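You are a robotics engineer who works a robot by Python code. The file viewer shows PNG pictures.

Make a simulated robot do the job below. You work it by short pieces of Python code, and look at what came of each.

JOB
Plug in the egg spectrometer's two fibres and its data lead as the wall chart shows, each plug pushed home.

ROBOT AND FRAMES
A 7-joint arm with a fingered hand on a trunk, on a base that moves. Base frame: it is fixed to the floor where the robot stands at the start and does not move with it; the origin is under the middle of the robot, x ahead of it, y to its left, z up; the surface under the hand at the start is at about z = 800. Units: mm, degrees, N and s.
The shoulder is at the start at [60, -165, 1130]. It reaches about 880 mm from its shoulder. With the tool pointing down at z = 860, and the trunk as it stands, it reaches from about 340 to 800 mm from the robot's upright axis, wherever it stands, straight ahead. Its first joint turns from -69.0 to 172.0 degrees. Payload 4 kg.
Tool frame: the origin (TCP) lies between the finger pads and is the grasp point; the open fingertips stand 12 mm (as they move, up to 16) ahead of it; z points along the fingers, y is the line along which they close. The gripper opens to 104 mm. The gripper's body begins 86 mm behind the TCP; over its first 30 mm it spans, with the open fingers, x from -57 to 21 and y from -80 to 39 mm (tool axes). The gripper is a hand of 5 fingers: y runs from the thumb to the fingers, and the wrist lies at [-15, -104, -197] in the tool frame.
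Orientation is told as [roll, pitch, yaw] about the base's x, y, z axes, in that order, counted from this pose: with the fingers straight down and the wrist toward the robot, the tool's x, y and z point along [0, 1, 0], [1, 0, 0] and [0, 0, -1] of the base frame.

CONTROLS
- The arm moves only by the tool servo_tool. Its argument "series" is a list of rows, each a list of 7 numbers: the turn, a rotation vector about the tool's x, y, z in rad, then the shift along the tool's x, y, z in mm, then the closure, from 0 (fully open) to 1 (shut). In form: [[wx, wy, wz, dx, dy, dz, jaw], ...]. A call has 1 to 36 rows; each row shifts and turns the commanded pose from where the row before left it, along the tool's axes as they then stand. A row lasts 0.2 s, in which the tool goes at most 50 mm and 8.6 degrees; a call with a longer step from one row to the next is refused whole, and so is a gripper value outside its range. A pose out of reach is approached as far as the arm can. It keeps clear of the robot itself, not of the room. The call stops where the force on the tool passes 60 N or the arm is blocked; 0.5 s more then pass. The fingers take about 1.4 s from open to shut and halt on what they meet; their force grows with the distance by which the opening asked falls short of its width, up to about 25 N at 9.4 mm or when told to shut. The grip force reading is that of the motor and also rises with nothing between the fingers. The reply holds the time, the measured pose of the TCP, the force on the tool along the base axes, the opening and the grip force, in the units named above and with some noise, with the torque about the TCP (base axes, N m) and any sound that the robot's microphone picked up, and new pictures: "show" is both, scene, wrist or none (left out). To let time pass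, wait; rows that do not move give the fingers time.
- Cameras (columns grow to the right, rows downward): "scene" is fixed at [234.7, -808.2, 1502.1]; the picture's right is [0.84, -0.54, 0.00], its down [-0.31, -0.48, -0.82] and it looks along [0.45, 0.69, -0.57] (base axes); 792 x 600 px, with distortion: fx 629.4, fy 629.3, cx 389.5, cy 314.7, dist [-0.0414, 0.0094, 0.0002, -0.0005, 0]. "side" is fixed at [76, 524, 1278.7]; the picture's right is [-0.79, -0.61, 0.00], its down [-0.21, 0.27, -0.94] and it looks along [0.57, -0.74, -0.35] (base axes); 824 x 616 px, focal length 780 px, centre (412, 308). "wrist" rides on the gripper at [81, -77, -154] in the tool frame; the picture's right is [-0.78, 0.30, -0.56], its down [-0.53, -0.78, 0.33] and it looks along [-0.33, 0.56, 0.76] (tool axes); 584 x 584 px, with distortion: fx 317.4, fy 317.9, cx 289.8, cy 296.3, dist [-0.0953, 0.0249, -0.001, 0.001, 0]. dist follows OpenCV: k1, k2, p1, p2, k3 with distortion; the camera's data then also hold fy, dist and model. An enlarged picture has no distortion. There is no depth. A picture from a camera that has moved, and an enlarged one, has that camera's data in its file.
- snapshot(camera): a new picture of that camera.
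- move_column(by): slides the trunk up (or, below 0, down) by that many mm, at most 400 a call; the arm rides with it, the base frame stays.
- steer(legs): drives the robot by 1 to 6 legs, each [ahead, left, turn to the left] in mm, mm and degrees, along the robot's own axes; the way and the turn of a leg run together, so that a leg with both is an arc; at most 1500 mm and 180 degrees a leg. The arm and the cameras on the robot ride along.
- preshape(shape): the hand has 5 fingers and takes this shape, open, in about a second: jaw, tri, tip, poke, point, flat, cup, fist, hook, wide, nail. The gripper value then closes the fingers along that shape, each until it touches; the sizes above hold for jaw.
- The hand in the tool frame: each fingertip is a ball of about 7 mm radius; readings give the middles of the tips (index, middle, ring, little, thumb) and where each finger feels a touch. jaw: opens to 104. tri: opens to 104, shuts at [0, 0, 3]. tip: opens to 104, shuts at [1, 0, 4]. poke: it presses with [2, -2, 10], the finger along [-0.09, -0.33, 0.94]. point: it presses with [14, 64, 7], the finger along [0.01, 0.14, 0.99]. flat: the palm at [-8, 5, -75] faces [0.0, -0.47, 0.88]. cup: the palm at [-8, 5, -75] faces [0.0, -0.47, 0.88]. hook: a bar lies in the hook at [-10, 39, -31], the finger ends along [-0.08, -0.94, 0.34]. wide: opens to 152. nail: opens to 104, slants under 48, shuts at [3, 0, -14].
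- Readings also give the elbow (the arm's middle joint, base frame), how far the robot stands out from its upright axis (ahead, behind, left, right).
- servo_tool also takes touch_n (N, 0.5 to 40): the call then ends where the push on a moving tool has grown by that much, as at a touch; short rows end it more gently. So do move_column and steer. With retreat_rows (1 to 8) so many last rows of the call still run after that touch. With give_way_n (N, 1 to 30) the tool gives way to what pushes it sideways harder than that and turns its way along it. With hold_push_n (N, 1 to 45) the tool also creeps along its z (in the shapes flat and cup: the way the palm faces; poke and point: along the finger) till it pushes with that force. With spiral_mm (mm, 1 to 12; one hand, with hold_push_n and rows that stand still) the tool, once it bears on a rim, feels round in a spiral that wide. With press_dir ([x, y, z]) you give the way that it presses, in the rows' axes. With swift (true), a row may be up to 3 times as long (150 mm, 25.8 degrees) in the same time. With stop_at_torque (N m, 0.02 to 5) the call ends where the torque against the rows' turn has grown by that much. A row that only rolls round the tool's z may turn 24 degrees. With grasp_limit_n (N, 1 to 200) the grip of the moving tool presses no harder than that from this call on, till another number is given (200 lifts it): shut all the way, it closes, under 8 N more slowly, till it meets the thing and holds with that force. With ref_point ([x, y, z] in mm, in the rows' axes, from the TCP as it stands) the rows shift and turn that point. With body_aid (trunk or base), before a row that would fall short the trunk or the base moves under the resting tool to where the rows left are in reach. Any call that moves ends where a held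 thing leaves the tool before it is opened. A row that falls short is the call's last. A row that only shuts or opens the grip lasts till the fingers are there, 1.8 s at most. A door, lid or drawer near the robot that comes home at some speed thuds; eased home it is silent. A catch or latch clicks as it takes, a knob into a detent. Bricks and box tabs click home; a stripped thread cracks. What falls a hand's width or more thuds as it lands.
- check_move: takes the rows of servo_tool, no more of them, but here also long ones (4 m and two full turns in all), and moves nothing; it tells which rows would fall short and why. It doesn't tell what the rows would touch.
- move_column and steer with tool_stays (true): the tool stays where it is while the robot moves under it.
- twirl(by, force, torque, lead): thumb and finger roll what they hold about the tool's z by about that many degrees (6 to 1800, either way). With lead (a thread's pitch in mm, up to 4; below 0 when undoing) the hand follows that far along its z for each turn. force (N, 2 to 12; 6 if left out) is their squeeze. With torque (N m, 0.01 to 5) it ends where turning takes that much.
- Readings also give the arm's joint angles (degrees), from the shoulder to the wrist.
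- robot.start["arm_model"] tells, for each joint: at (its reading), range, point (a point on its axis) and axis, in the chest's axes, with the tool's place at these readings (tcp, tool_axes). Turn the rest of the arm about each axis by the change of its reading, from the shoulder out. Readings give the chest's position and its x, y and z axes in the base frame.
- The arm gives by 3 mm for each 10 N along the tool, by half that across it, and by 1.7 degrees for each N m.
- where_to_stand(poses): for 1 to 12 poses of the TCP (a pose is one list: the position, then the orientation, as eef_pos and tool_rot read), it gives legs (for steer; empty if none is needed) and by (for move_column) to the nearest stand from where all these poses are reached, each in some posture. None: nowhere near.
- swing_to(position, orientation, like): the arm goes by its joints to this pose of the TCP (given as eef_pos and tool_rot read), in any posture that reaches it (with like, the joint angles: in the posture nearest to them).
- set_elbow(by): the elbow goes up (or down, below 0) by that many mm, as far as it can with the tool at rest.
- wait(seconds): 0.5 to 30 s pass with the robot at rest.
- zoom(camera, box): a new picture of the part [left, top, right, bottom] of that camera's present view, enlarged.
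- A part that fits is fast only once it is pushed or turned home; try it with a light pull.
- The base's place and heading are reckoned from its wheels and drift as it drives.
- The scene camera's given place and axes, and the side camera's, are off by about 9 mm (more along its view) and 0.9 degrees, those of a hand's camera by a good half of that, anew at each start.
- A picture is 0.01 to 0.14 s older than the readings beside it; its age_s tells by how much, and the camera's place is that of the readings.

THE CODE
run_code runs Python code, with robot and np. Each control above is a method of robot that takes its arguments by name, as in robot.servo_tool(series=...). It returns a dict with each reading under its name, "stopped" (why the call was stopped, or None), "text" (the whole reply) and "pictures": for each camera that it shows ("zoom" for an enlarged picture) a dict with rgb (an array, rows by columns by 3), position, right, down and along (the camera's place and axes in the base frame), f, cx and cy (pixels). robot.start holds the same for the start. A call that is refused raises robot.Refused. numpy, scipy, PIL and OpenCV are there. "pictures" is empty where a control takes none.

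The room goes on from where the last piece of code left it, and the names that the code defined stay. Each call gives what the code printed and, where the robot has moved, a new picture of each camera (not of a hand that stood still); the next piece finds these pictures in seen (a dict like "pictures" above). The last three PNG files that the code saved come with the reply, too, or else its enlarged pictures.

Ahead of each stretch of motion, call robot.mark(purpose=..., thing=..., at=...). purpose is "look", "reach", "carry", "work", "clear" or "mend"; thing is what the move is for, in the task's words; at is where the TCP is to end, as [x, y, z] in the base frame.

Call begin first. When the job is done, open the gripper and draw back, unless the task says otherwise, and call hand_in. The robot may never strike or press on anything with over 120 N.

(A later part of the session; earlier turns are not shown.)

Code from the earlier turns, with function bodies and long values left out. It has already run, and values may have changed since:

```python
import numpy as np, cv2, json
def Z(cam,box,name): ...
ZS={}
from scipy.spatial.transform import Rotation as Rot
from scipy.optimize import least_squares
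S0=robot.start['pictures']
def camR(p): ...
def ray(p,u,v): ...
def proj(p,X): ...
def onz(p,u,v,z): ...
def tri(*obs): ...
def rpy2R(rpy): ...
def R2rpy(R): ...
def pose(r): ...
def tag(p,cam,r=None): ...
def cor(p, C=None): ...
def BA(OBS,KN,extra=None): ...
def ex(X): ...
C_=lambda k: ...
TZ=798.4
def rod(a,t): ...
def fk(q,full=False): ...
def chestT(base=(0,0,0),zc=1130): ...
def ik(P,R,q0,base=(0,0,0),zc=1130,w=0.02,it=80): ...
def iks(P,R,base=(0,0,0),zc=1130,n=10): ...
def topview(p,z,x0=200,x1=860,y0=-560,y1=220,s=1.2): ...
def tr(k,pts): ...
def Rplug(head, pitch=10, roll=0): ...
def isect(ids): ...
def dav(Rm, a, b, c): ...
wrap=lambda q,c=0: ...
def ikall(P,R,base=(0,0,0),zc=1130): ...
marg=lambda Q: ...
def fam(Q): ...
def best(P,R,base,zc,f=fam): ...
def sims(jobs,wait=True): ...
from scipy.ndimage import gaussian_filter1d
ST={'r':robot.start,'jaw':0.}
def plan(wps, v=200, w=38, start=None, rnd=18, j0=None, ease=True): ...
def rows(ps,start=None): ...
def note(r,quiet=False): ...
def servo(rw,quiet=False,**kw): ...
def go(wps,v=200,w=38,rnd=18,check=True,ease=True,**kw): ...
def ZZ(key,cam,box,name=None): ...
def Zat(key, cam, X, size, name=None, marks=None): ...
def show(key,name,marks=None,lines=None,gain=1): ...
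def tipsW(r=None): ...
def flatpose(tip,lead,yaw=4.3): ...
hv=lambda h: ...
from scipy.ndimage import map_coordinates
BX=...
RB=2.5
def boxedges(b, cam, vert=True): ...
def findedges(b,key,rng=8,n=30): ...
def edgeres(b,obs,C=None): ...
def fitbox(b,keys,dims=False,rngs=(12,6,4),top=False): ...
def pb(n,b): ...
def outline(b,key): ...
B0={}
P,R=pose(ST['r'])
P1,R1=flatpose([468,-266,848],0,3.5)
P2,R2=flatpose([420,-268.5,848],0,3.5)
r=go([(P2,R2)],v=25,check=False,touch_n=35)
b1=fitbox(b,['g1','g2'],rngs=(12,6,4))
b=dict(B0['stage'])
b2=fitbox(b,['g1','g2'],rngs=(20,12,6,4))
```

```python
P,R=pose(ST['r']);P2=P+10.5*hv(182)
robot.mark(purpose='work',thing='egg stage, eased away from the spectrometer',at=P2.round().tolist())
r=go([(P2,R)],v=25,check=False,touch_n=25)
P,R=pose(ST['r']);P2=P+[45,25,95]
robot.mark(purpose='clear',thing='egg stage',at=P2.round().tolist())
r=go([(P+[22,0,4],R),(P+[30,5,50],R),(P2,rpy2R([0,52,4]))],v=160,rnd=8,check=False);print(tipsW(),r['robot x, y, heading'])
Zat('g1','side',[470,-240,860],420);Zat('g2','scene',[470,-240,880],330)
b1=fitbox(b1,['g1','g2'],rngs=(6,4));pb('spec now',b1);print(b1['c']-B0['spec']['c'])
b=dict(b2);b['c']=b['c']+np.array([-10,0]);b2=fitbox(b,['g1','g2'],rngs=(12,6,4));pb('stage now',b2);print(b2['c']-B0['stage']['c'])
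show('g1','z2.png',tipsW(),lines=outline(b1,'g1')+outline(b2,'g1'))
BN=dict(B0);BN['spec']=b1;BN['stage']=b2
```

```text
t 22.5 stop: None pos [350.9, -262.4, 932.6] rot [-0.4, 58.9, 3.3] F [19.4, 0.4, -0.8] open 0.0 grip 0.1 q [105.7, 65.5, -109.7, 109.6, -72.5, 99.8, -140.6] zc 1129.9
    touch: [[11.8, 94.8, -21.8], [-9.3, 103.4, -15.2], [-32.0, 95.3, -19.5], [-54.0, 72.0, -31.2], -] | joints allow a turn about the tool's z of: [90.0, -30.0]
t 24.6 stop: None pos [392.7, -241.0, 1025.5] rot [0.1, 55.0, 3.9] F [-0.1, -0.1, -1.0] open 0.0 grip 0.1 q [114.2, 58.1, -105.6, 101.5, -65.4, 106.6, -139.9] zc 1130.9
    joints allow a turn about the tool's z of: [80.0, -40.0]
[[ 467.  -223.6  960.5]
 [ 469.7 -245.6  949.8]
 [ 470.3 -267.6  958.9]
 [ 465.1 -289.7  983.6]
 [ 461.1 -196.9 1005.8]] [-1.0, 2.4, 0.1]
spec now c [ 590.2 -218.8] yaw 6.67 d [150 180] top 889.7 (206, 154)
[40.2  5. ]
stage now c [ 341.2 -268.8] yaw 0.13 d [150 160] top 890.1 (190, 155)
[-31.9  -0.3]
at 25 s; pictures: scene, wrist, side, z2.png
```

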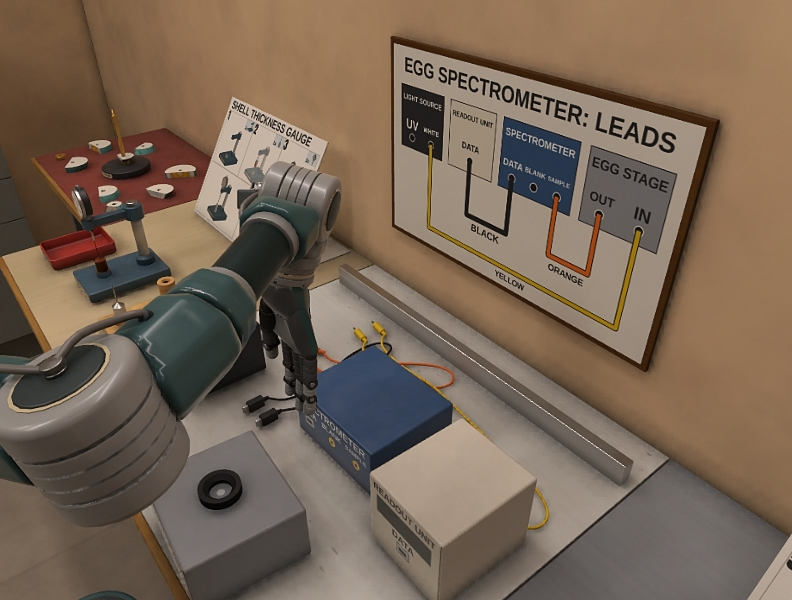

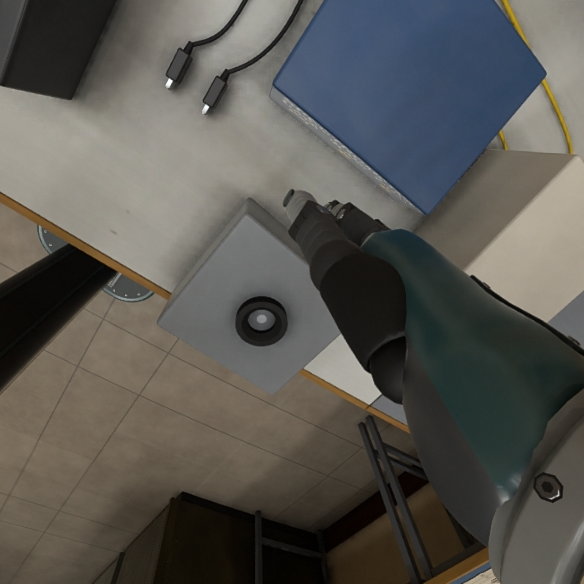

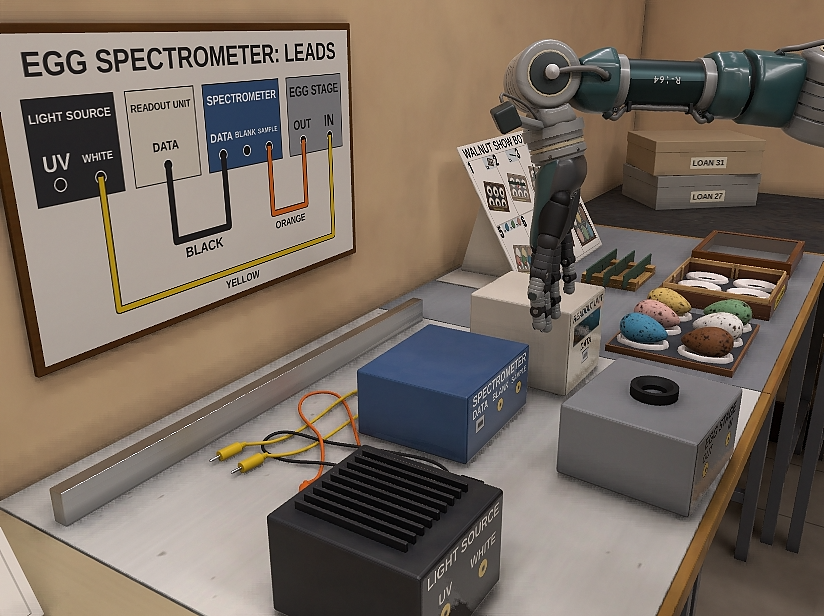

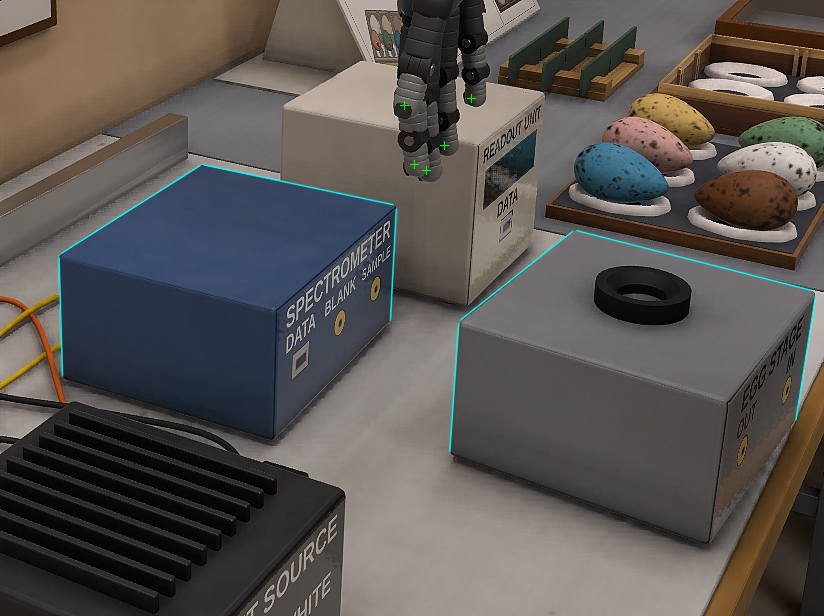

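```python
r=robot.snapshot(camera='wrist');print(r.keys());print(r['text'])
for i in range(3):
    p=robot.snapshot(camera='wrist')['pictures']['wrist'];print(p['position'],p['along'].round(4).tolist())
P,R=pose(ST['r']);print(P+R@[81,-77,-154])
def blob(key,X,rad=12,kind='gold'):
    # centre of a gold socket ring (ellipse fit on its outer outline)
    p=ZS[key];cam=cor(p);u,v=proj(cam,X)[0];s=cam['f']/((X-cam['position'])@cam['along'])*rad
    im=cv2.GaussianBlur(p['rgb'].astype('float32'),(0,0),1);g=im[...,0]-im[...,2]
    Y,Xx=np.mgrid[:g.shape[0],:g.shape[1]];m=(Xx-u)**2+(Y-v)**2<s*s
    th=(np.percentile(g[m],97)+np.percentile(g[m],30))/2
    cs,_=cv2.findContours(((g>th)&m).astype('uint8'),cv2.RETR_EXTERNAL,cv2.CHAIN_APPROX_NONE);c=max(cs,key=cv2.contourArea)
    (a,b),(w,h),_=cv2.fitEllipse(c);return a,b,max(w,h)/s*rad
def facept(b,y,z):
    return np.r_[b['c'],z]-75*hv(b['yaw'])+y*hv(b['yaw']+90)
Zat('sp_side','side',facept(b1,0,850),138,'z1.png');Zat('sp_scene','scene',facept(b1,0,850),132,'z2.png')
Zat('st_side','side',facept(b2,0,850),138);Zat('st_scene','scene',facept(b2,0,850),132)
Zat('rd_side','side',facept(B0['read'],0,850),138,'z3.png')
ZZ('w1','wrist',[150,0,450,300]);ZZ('w2','wrist',[140,180,380,420]);ZZ('w3','wrist',[350,0,584,234]);ZZ('w4','wrist',[0,0,240,240])
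for y in (0,-60):
    X=facept(b1,y,842);u1=blob('sp_side',X,16);u2=blob('sp_scene',X,16);S,e=tri((C_('sp_side'),*u1[:2]),(C_('sp_scene'),*u2[:2]));d=S-facept(b1,0,0);print(u1,u2,S,e,d@hv(b1['yaw']),d@hv(b1['yaw']+90))
```

```text
dict_keys(['stopped', 'text', 'taken', 'pictures'])
taken
[ 469.1 -152.6 1175.7] [-0.2795, -0.3528, -0.893]
[ 469.1 -152.6 1175.7] [-0.2795, -0.3528, -0.893]
[ 469.1 -152.6 1175.7] [-0.2795, -0.3528, -0.893]
[ 469.1 -154.9 1177. ]
(418.4825744628906, 349.3251647949219, np.float64(16.054066853221727)) (401.7426452636719, 329.5356750488281, np.float64(16.04715883208502)) [ 514.6 -228.3  841.4] [0.1, 0.1] -1.1846524460440508 -0.6266053024826077
(527.17724609375, 245.6009063720703, np.float64(16.18138843168951)) (545.7924194335938, 468.1471862792969, np.float64(16.16856485362936)) [ 521.4 -284.4  841.4] [0.2, 0.2] -1.0067281669306876 -57.16791144425155
at 25 s; pictures: z1.png, z2.png, z3.png
```

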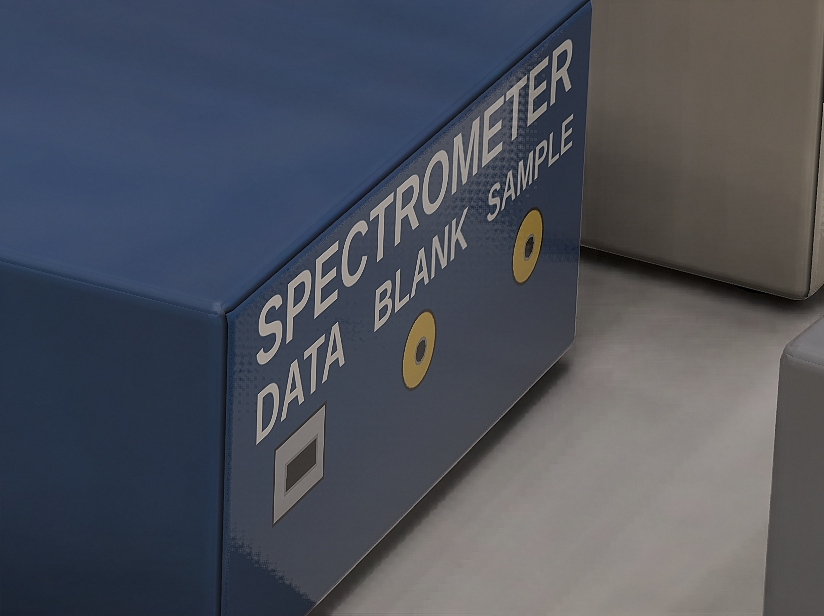

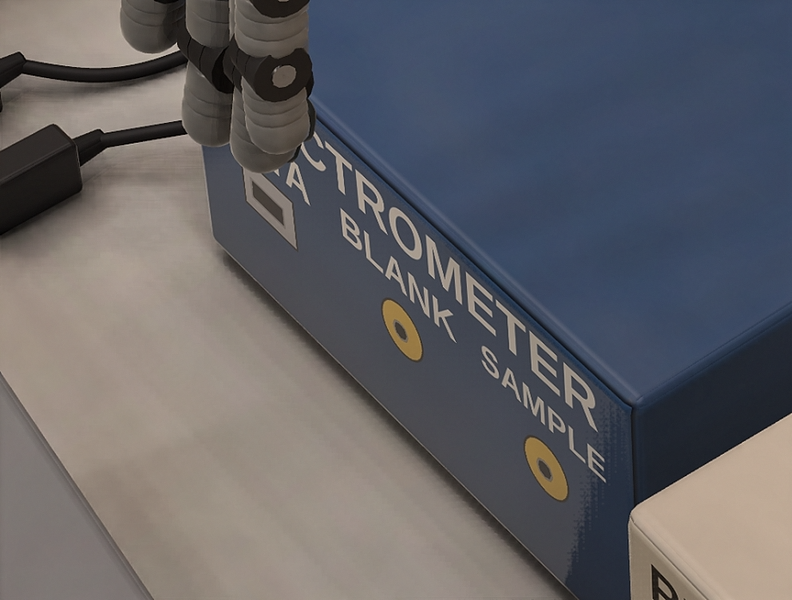

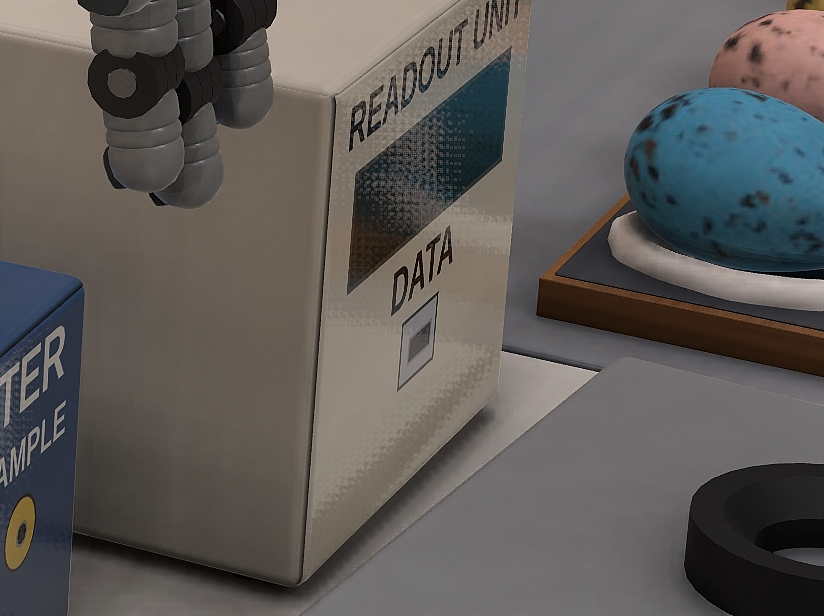

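```python
CP=[]
def campair():
    p=robot.snapshot(camera='wrist')['pictures']['wrist'];P,R=pose(ST['r']);CP.append((R.T@(p['position']-P),R.T@camR(p).T));return p
campair();p=S0['wrist'];P,R=pose(robot.start);CP.append((R.T@(p['position']-P),R.T@camR(p).T))
Y2=np.array([703.4,4.7,TZ+7]);Rg=Rplug(87,3)
robot.mark(purpose='reach',thing='yellow fibre, first plug',at=(Y2+[0,0,4]).round().tolist())
r=note(robot.preshape(shape='tip'));print(r['fingertips']);campair()
ST['jaw']=0
r=go([([600,-90,975],rpy2R([0,15,0]),.4),(Y2+[-5,-3,85],Rg,.66),(Y2+[0,0,50],Rg,.66)],v=220,rnd=25);print(r['fingertips']);campair()
print(np.array([c[0] for c in CP]))
Zat('g1','side',Y2+[0,0,70],220,'z1.png',tipsW());Zat('g2','scene',Y2+[0,0,60],150,'z2.png',tipsW());Zat('w5','wrist',Y2+[0,0,20],170,'z3.png',np.vstack([tipsW(),Y2]));
```

```text
t 25.5 stop: None pos [392.2, -239.8, 1025.9] rot [0.1, 54.9, 4.0] F [0.2, 0.5, 0.6] open 100.2 grip 0.0 q [114.2, 58.1, -105.5, 101.4, -65.4, 106.7, -140.0] zc 1130.9
[[0.2, 59.3, 3.4], [-9.2, -2.5, -42.1], [-25.0, -7.8, -50.3], [-36.7, -8.0, -56.2], [9.3, -52.5, 4.1]]
t 29.0 stop: None pos [705.6, 3.6, 854.1] rot [3.2, 0.2, -3.1] F [-0.8, -0.2, -0.5] open 36.0 grip 0.1 q [92.6, 16.6, -109.0, 69.9, -116.4, 53.9, -108.0] zc 1130.9
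    joints allow a turn about the tool's z of: [70.0, -30.0]
[[-0.1, 24.8, 3.2], [-8.8, -4.0, -46.1], [-24.4, -6.9, -55.3], [-36.0, -7.5, -63.2], [0.1, -26.4, 2.8]]
[[  83.3  -75.9 -153.4]
 [  80.5  -76.9 -152.6]
 [  81.9  -76.3 -154.6]
 [  82.8  -75.4 -153.9]]
at 29 s; pictures: scene, wrist, side, z1.png, z2.png, z3.png
```

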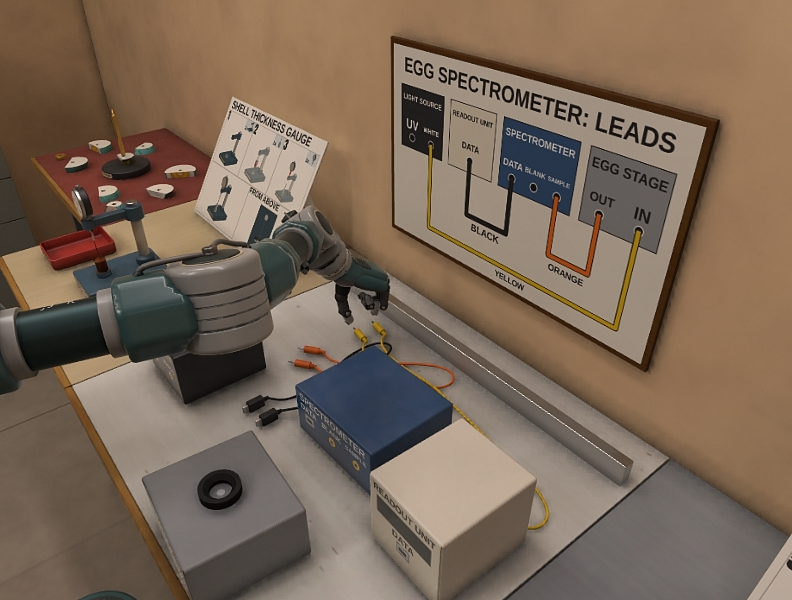

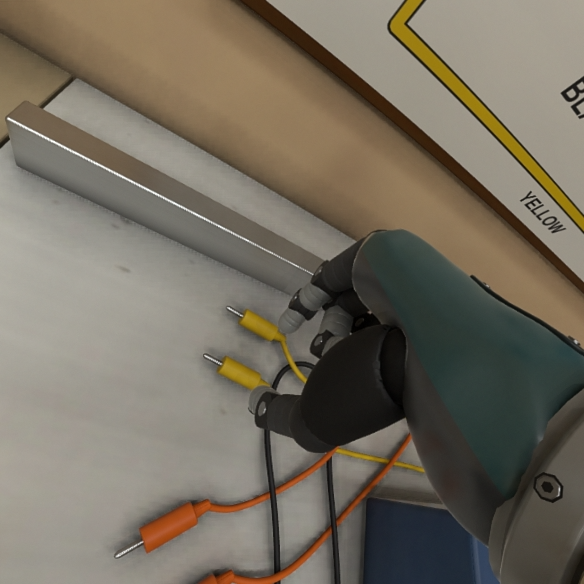

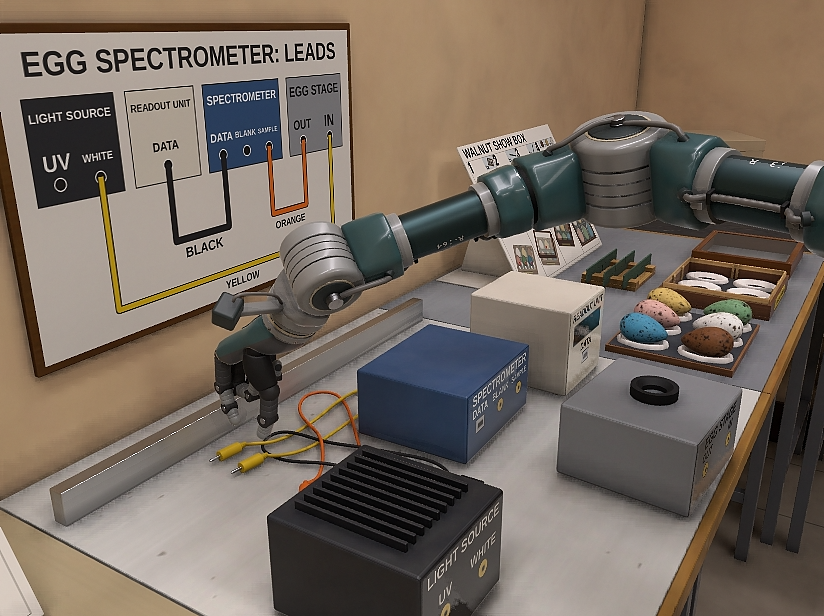

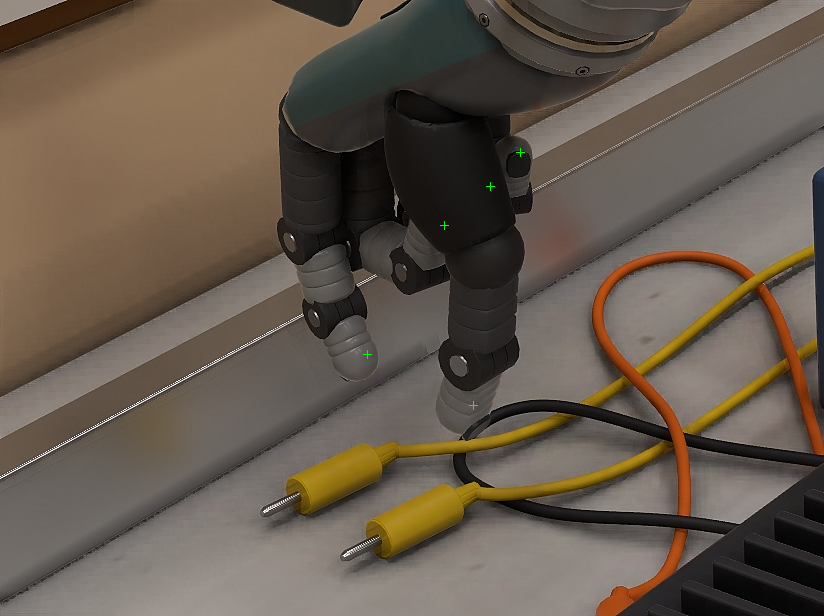

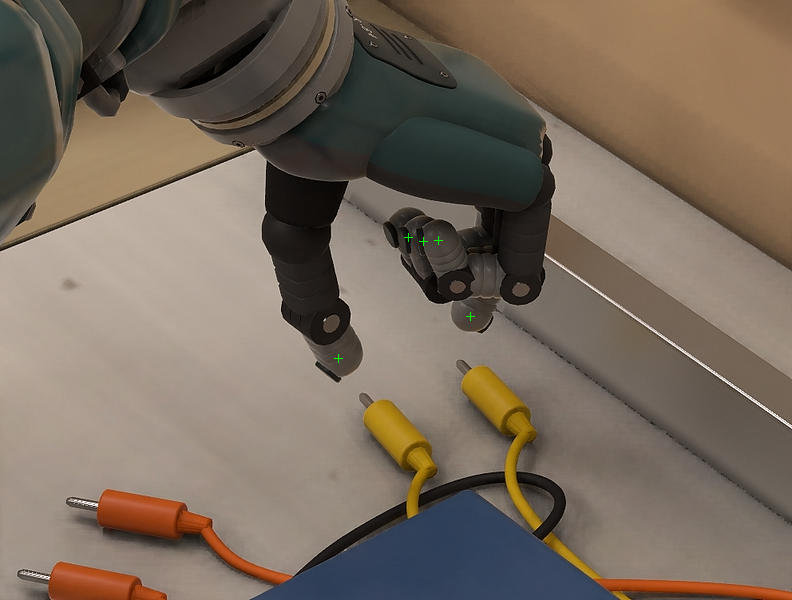

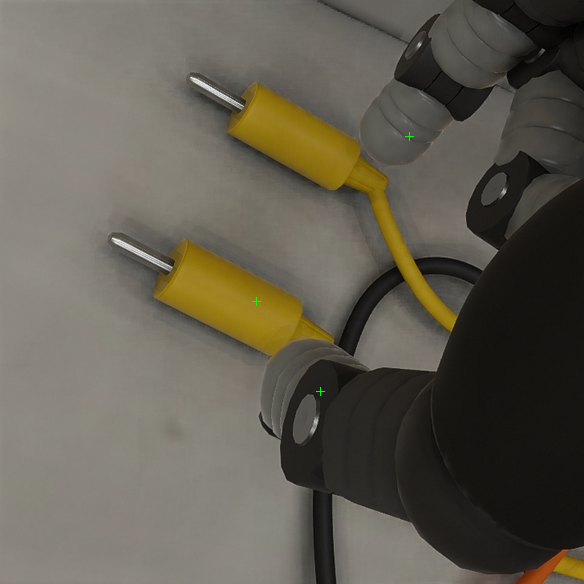

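```python
np.set_printoptions(precision=2)
CT=np.array([81.,-77,-154]);CR=Rot.from_matrix([c[1] for c in CP]).mean().as_matrix();print(CR.T, np.degrees((Rot.from_matrix([c[1] for c in CP]).inv()*Rot.from_matrix(CR)).magnitude()))
def toolof(p):
    U,_,Vt=np.linalg.svd(camR(p).T@CR.T);R=U@Vt;return np.array(p['position'])-R@CT,R
def now(): return toolof(robot.snapshot(camera='wrist')['pictures']['wrist'])
Pn,Rn=now();print(Pn,R2rpy(Rn),pose(ST['r'])[0]);tw=Pn+np.array(ST['r']['fingertips'])@Rn.T;print(tw[[0,4]])
I,e=tri((C_('g1'),354,357),(C_('g2'),471,314));print('index',I,e);Th,e=tri((C_('g1'),462,409),(C_('g2'),342,357));print('thumb',Th,e)
print('wrist pred',proj(C_('w5'),tw[[0,4]]),proj(C_('w5'),[I,Th]))
print('Y2 tip',tri((C_('g1'),342,558),(C_('g2'),363,395)),tri((C_('g1'),342,558),(C_('g2'),363,395),(C_('w5'),112,238)),onz(C_('w5'),112,238,TZ+7))
print('Y1 tip',tri((C_('g1'),262,514),(C_('g2'),460,362)),onz(C_('w5'),189,78,TZ+7))
print('Y2 relief end',tri((C_('g1'),476,490),(C_('g2'),429,473)),'Y1',tri((C_('g1'),397,449),(C_('g2'),527,435)),onz(C_('w5'),385,186,TZ+7))
print(robot.check_move(series=[[0,0,0,0,0,0,.66]])['text'])
```

```text
[[-0.78  0.3  -0.56]
 [-0.54 -0.78  0.33]
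 [-0.33  0.56  0.76]] [0.17 0.13 0.12 0.11]
[707.06   5.2  853.98] [ 3.16  0.3  -3.09] [705.6   3.6 854.1]
[[731.81   3.94 850.65]
 [680.7    6.88 851.32]]
index [732.68   5.07 849.76] [0.6, 0.6]
thumb [681.96   7.08 849.84] [0.1, 0.1]
wrist pred [[403.14 125.9 ]
 [314.57 379.19]] [[397.09 120.88]
 [311.71 372.36]]
Y2 tip (array([706.09,  37.92, 804.88]), [0.4, 0.4]) (array([704.93,  38.  , 805.  ]), [0.4, 1.4, 1.6]) [703.12  38.19 805.4 ]
Y1 tip (array([745.79,  36.06, 804.75]), [0.4, 0.4]) [742.94  36.69 805.4 ]
Y2 relief end (array([702.49, -13.66, 804.81]), [0.2, 0.2]) Y1 (array([741.62, -15.28, 805.51]), [0.2, 0.2]) [741.4  -16.55 805.4 ]
every row is in reach
fingertips at the last pose, as now bent (base frame): [[728.0, 4.0, 851.0], [699.0, -6.0, 902.0], [695.0, -22.0, 909.0], [693.0, -33.0, 915.0], [677.0, 7.0, 853.0]]
at 29 s; pictures: scene, wrist, side
```

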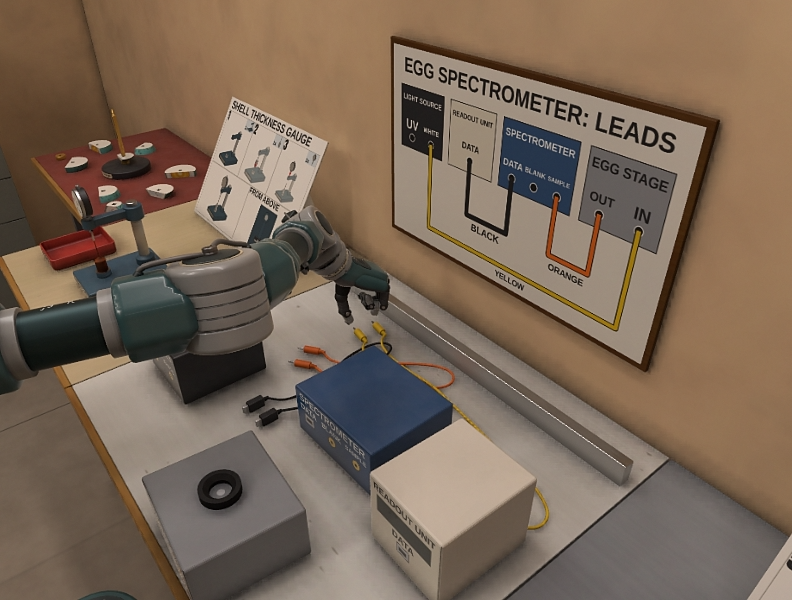

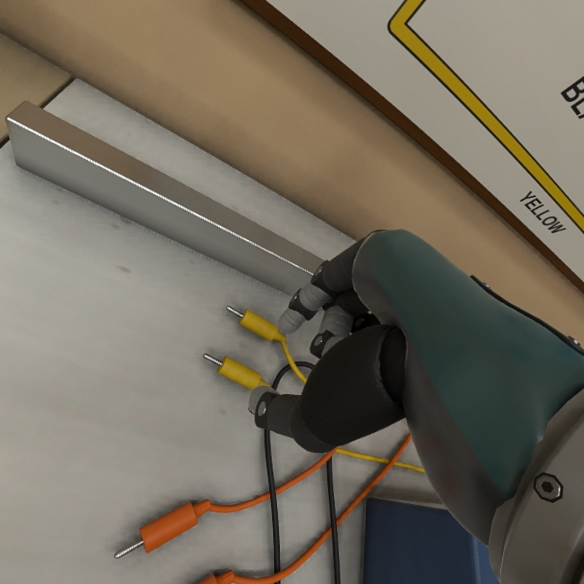

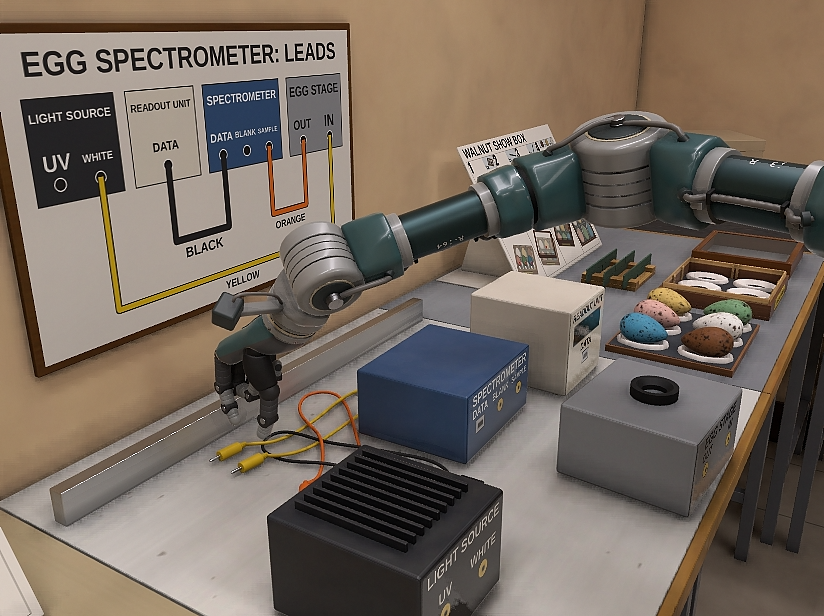

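```python
w=tag(robot.snapshot(camera='wrist')['pictures']['wrist'],'wrist',ST['r']);ZS['w6']=w
ZZ('w7','wrist',[230,210,430,460],'z1.png')
T_=lambda X:Rn.T@(X-Pn)
X,e=tri((C_('g1'),314,317),(C_('w5'),416,45));print('index DIP',T_(X),e)
X,e=tri((C_('g1'),459,365),(C_('w5'),307,418));print('thumb IP',T_(X),e)
for n,(u,v) in dict(pip=(290,242),dip=(314,317),ip=(459,365)).items():
    o,d=ray(C_('g1'),u,v);print(n,[T_(o+d*t).round(0).tolist() for t in (np.linalg.norm(Pn-o)+np.array([-50,-30,-10,10]))])
X,e=tri((C_('g2'),521,289),(C_('g2'),521,289.1)) if 0 else (0,0)
```

```text
index DIP [ 10.04  32.58 -10.65] [0.4, 0.4]
thumb IP [ 10.36 -38.03 -18.41] [0.7, 0.7]
pip [[44.0, -4.0, -57.0], [33.0, 11.0, -49.0], [23.0, 26.0, -42.0], [12.0, 41.0, -34.0]]
dip [[44.0, -14.0, -37.0], [34.0, 0.0, -29.0], [23.0, 15.0, -21.0], [12.0, 30.0, -12.0]]
ip [[16.0, -44.0, -22.0], [5.0, -30.0, -14.0], [-6.0, -16.0, -5.0], [-18.0, -2.0, 4.0]]
at 29 s; pictures: z1.png
```

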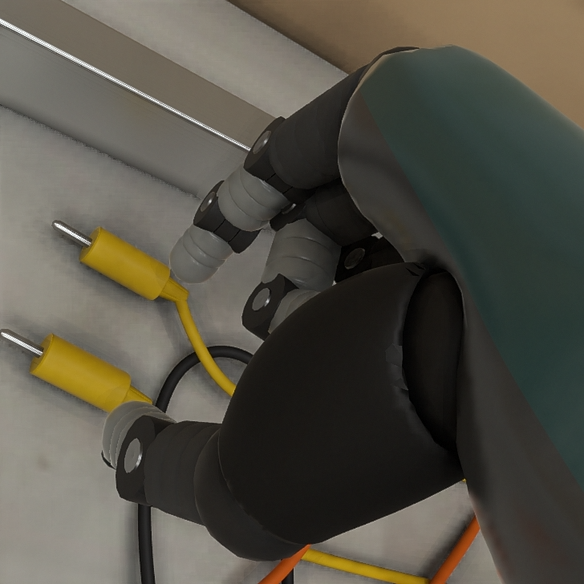

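```python
def gorel(wps,**kw):
    # rows reckoned from the pose that the hand camera's place gives
    st=now();v=kw.pop('v',200);w=kw.pop('w',38);rnd=kw.pop('rnd',18);check=kw.pop('check',False);ease=kw.pop('ease',True);extra=kw.pop('extra',[])
    rw=rows(plan(wps,v,w,start=st,rnd=rnd,ease=ease),start=st)+extra;assert len(rw)<=36,len(rw)
    if check:
        c=robot.check_move(series=rw)['text']
        if not c.startswith('every row is in reach'): raise RuntimeError(c)
    return servo(rw,**kw)
PIN=np.array([0,-.6,3.1])
off=np.array([707.3,6.1,849.8])-(Pn+Rn@PIN);print(off)
Rg=Rplug(86,6);G=np.array([703.75,5.0,806.0])-off;Pg=G-Rg@PIN
robot.mark(purpose='reach',thing='yellow fibre, first plug',at=Pg.round().tolist())
r=gorel([(Pg+[0,0,14],Rg,.69),(Pg,Rg,.69)],v=60,rnd=5);Pn,Rn=now();print(Pn-Pg,r['fingertips'])
Zat('g1','side',G,138,'z1.png',[G+off]);Zat('w5','wrist',G,140,'z3.png',[G+off]);
```

```text
[ 0.84  0.7  -1.09]
t 30.3 stop: None pos [700.6, 3.5, 813.4] rot [5.8, -0.3, -3.7] F [0.0, -0.1, 1.2] open 34.3 grip 0.1 q [88.3, 17.4, -110.1, 70.3, -121.7, 49.4, -102.5] zc 1130.9
    touch: [-, -, -, -, [-5.8, -25.9, 11.0]] | joints allow a turn about the tool's z of: [70.0, -30.0]
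[-1.88  0.49  2.67] [[-0.2, 22.0, 3.8], [-8.8, -4.0, -46.1], [-24.4, -6.9, -55.3], [-37.0, -8.8, -61.5], [0.9, -24.6, 2.8]]
at 30 s; pictures: scene, wrist, side, z1.png, z3.png
```

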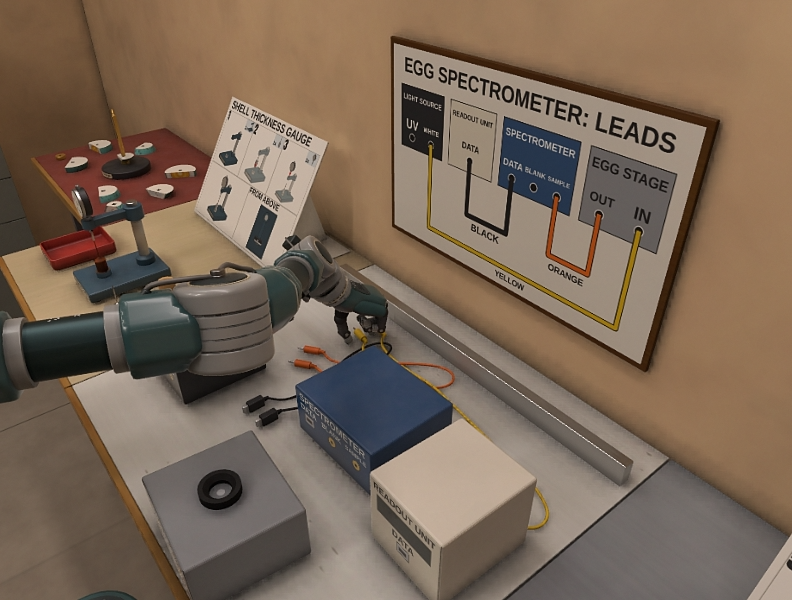

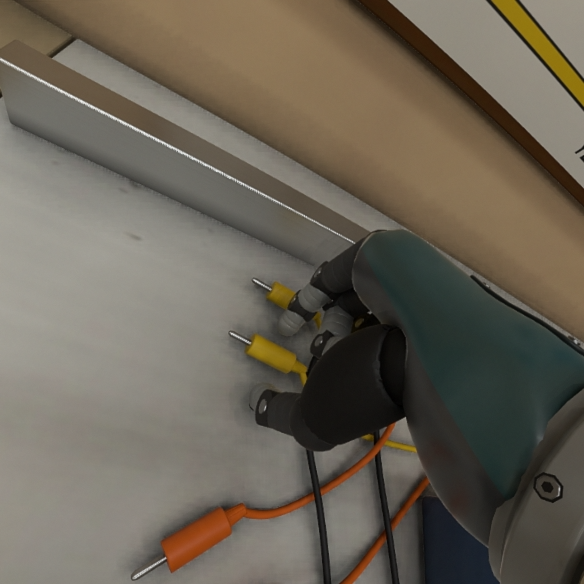

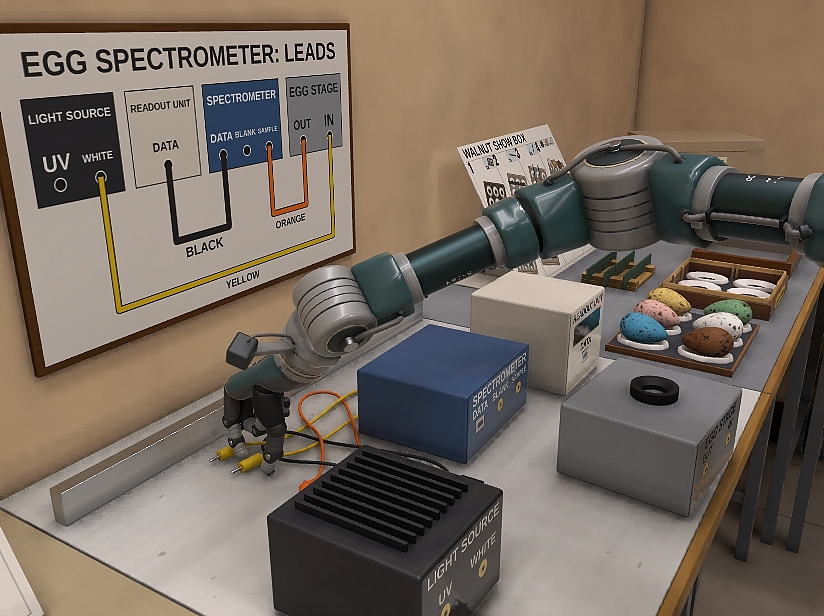

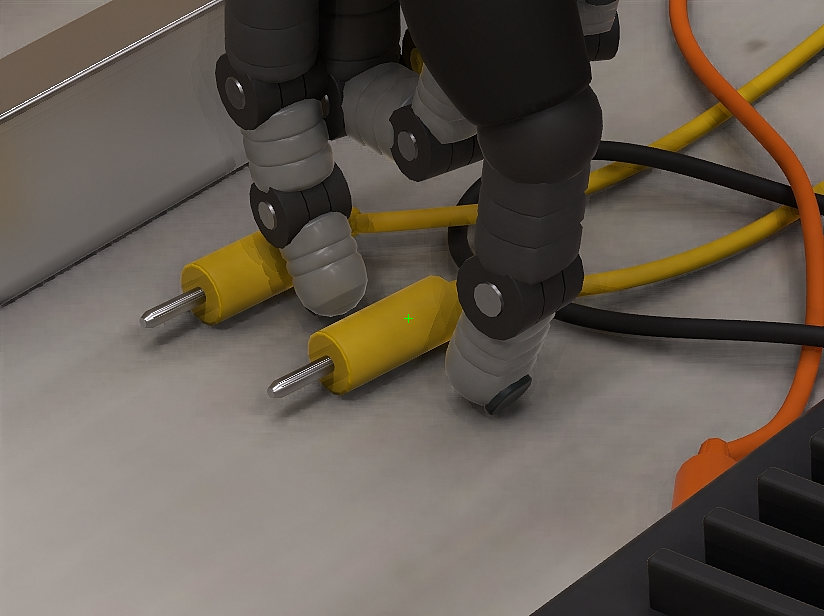

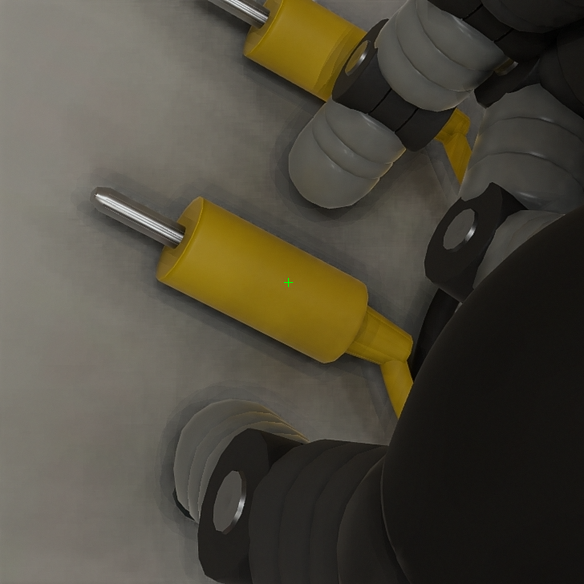

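```python
robot.mark(purpose='reach',thing='yellow fibre, first plug',at=Pg.round().tolist())
r=servo([[0,0,0,0,1.9,0,.76],[0,0,0,0,0,0,1.]]);print(r['fingertips'])
Zat('w5','wrist',G,140,'z2.png')
Pn,Rn=now()
if r['opening']>8:
    robot.mark(purpose='carry',thing='yellow fibre, first plug',at=(Pn+[-15,-3,45]).round().tolist())
    r=gorel([(Pn+[0,0,15],None),(Pn+[-15,-3,45],None)],v=90,rnd=6);print(r['fingertips']);Pn,Rn=now()
    Zat('g1','side',Pn,138,'z1.png');Zat('w6','wrist',Pn+Rn@[8,0,3],140,'z3.png');Zat('g2','scene',Pn,132)
```

```text
t 31.5 stop: None pos [703.9, 3.9, 816.7] rot [6.0, -0.5, -3.6] F [0.5, 2.5, 7.4] open 15.0 grip 13.0 q [88.5, 17.2, -109.8, 69.7, -121.3, 49.2, -103.1] zc 1132.3
    touch: [[-1.7, 5.8, 8.3], -, -, -, [-1.9, -3.1, 5.7]] | joints allow a turn about the tool's z of: [70.0, -30.0]
[[2.8, 7.7, 0.7], [-9.2, -3.0, -55.4], [-25.6, -6.8, -62.3], [-36.6, -8.5, -67.7], [0.2, -4.9, -1.4]]
t 32.6 stop: stopped in row 4: the held thing left the tool; the commanded pose is now the measured one pos [700.1, 3.0, 833.8] rot [5.8, -0.3, -3.7] F [-0.5, -0.9, -0.6] open 0.1 grip 3.0 q [90.5, 18.6, -109.2, 72.6, -120.1, 51.3, -103.4] zc 1131.1
    joints allow a turn about the tool's z of: [70.0, -40.0] | stopped in row 4: the held thing left the tool; the commanded pose is now the measured one
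[[0.5, 6.6, 2.9], [-8.4, -3.2, -47.0], [-24.3, -7.0, -56.0], [-35.7, -8.9, -61.7], [0.6, -6.4, 3.2]]
at 33 s; pictures: scene, wrist, side, z2.png, z1.png, z3.png
```

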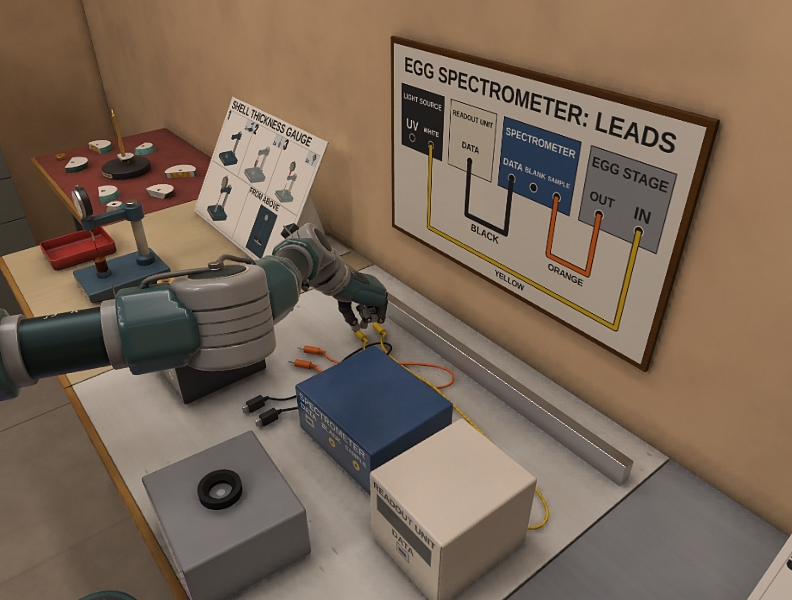

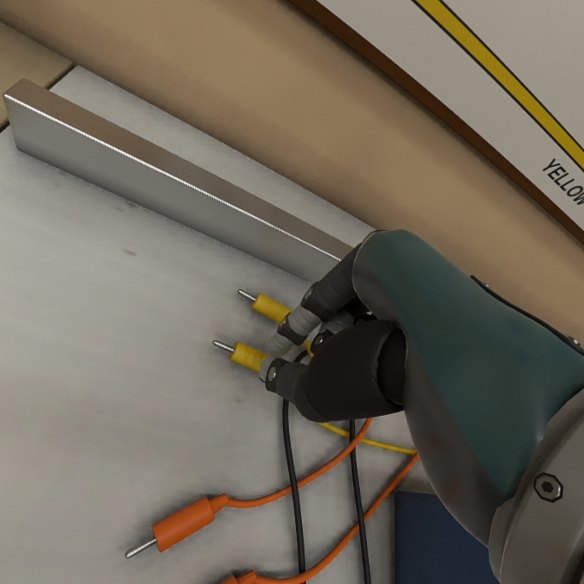

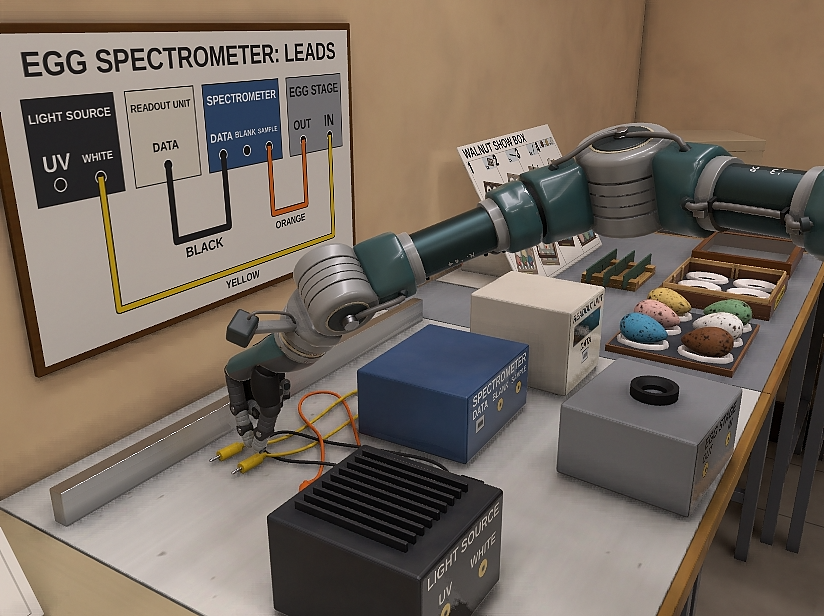

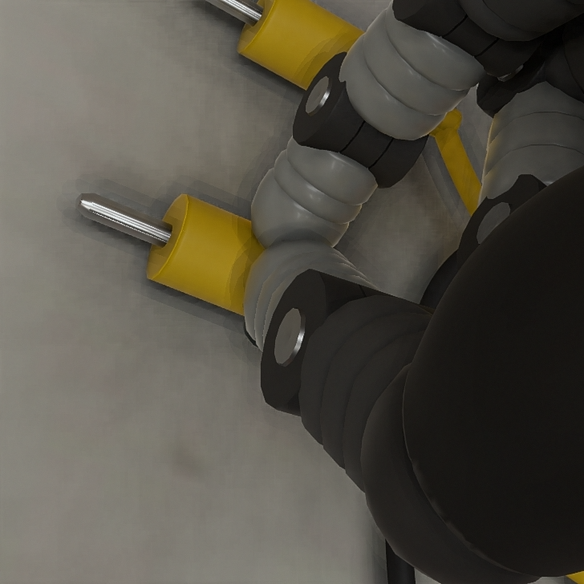

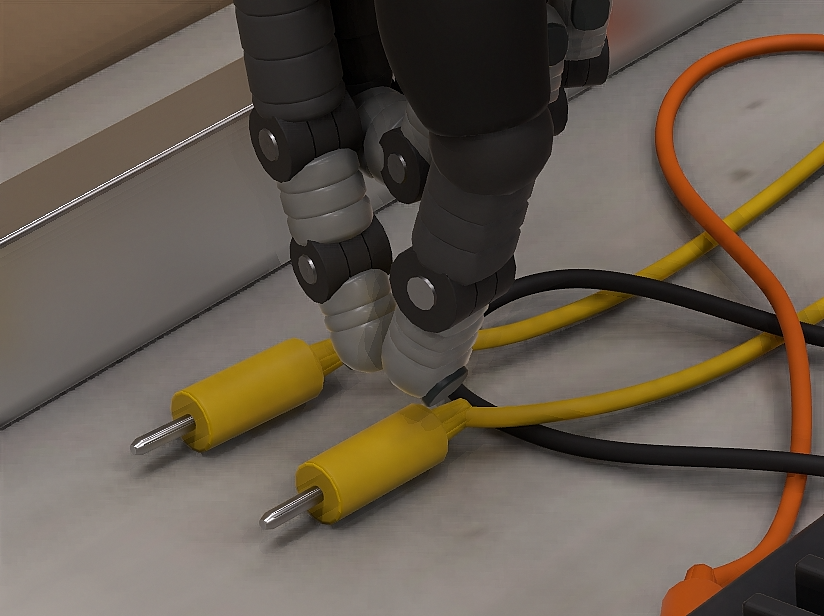

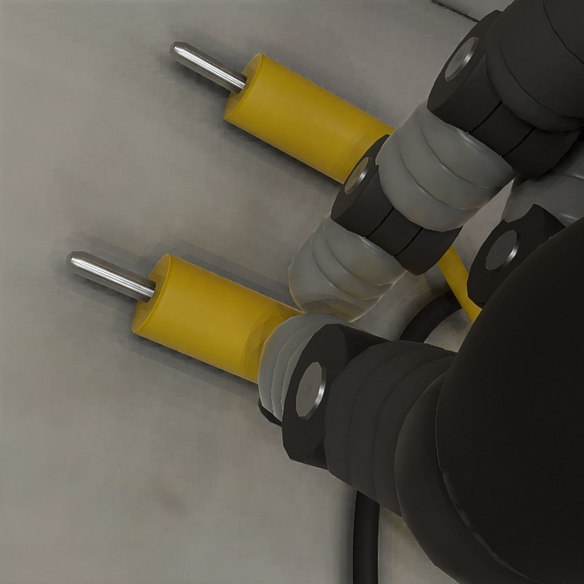

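```python
robot.mark(purpose='mend',thing='yellow fibre, first plug (the pinch slid off)',at=[703,5,806])
r=note(robot.preshape(shape='nail'));ST['jaw']=0;print(r['fingertips'])
Pn,Rn=now();Rg=Rplug(85,4)
r=gorel([(np.array([703.5,4.5,826]),Rg,.75)],v=15,extra=[[0,0,0,0,0,0,.75]]);print(r['fingertips']);Pn,Rn=now();print(Pn)
Zat('g1','side',Pn+[0,0,5],138,'z1.png');Zat('w6','wrist',Pn+Rn@[5,0,3],160,'z3.png');Zat('g2','scene',Pn+[0,0,5],132,'z2.png');
```

```text
t 33.5 stop: None pos [699.9, 2.4, 834.4] rot [5.8, -0.3, -3.7] F [-0.2, 0.6, 0.1] open 93.4 grip 0.0 q [90.5, 18.6, -109.2, 72.7, -120.2, 51.3, -103.3] zc 1131.7
[[0.2, 53.2, 3.9], [-8.4, -3.2, -47.0], [-24.3, -7.0, -56.0], [-35.7, -8.9, -61.7], [0.1, -55.3, 1.8]]
t 35.7 stop: None pos [703.5, 2.9, 825.9] rot [4.1, -0.1, -5.3] F [-0.4, 0.2, -0.3] open 32.3 grip 0.6 q [89.8, 16.5, -109.8, 70.0, -120.6, 52.7, -102.6] zc 1131.7
    joints allow a turn about the tool's z of: [70.0, -40.0]
[[1.9, 20.5, -13.7], [-8.4, -3.2, -47.0], [-24.3, -7.0, -56.0], [-36.4, -7.9, -62.1], [1.5, -24.5, -15.1]]
[703.87   3.92 826.73]
at 36 s; pictures: scene, wrist, side, z1.png, z3.png, z2.png
```

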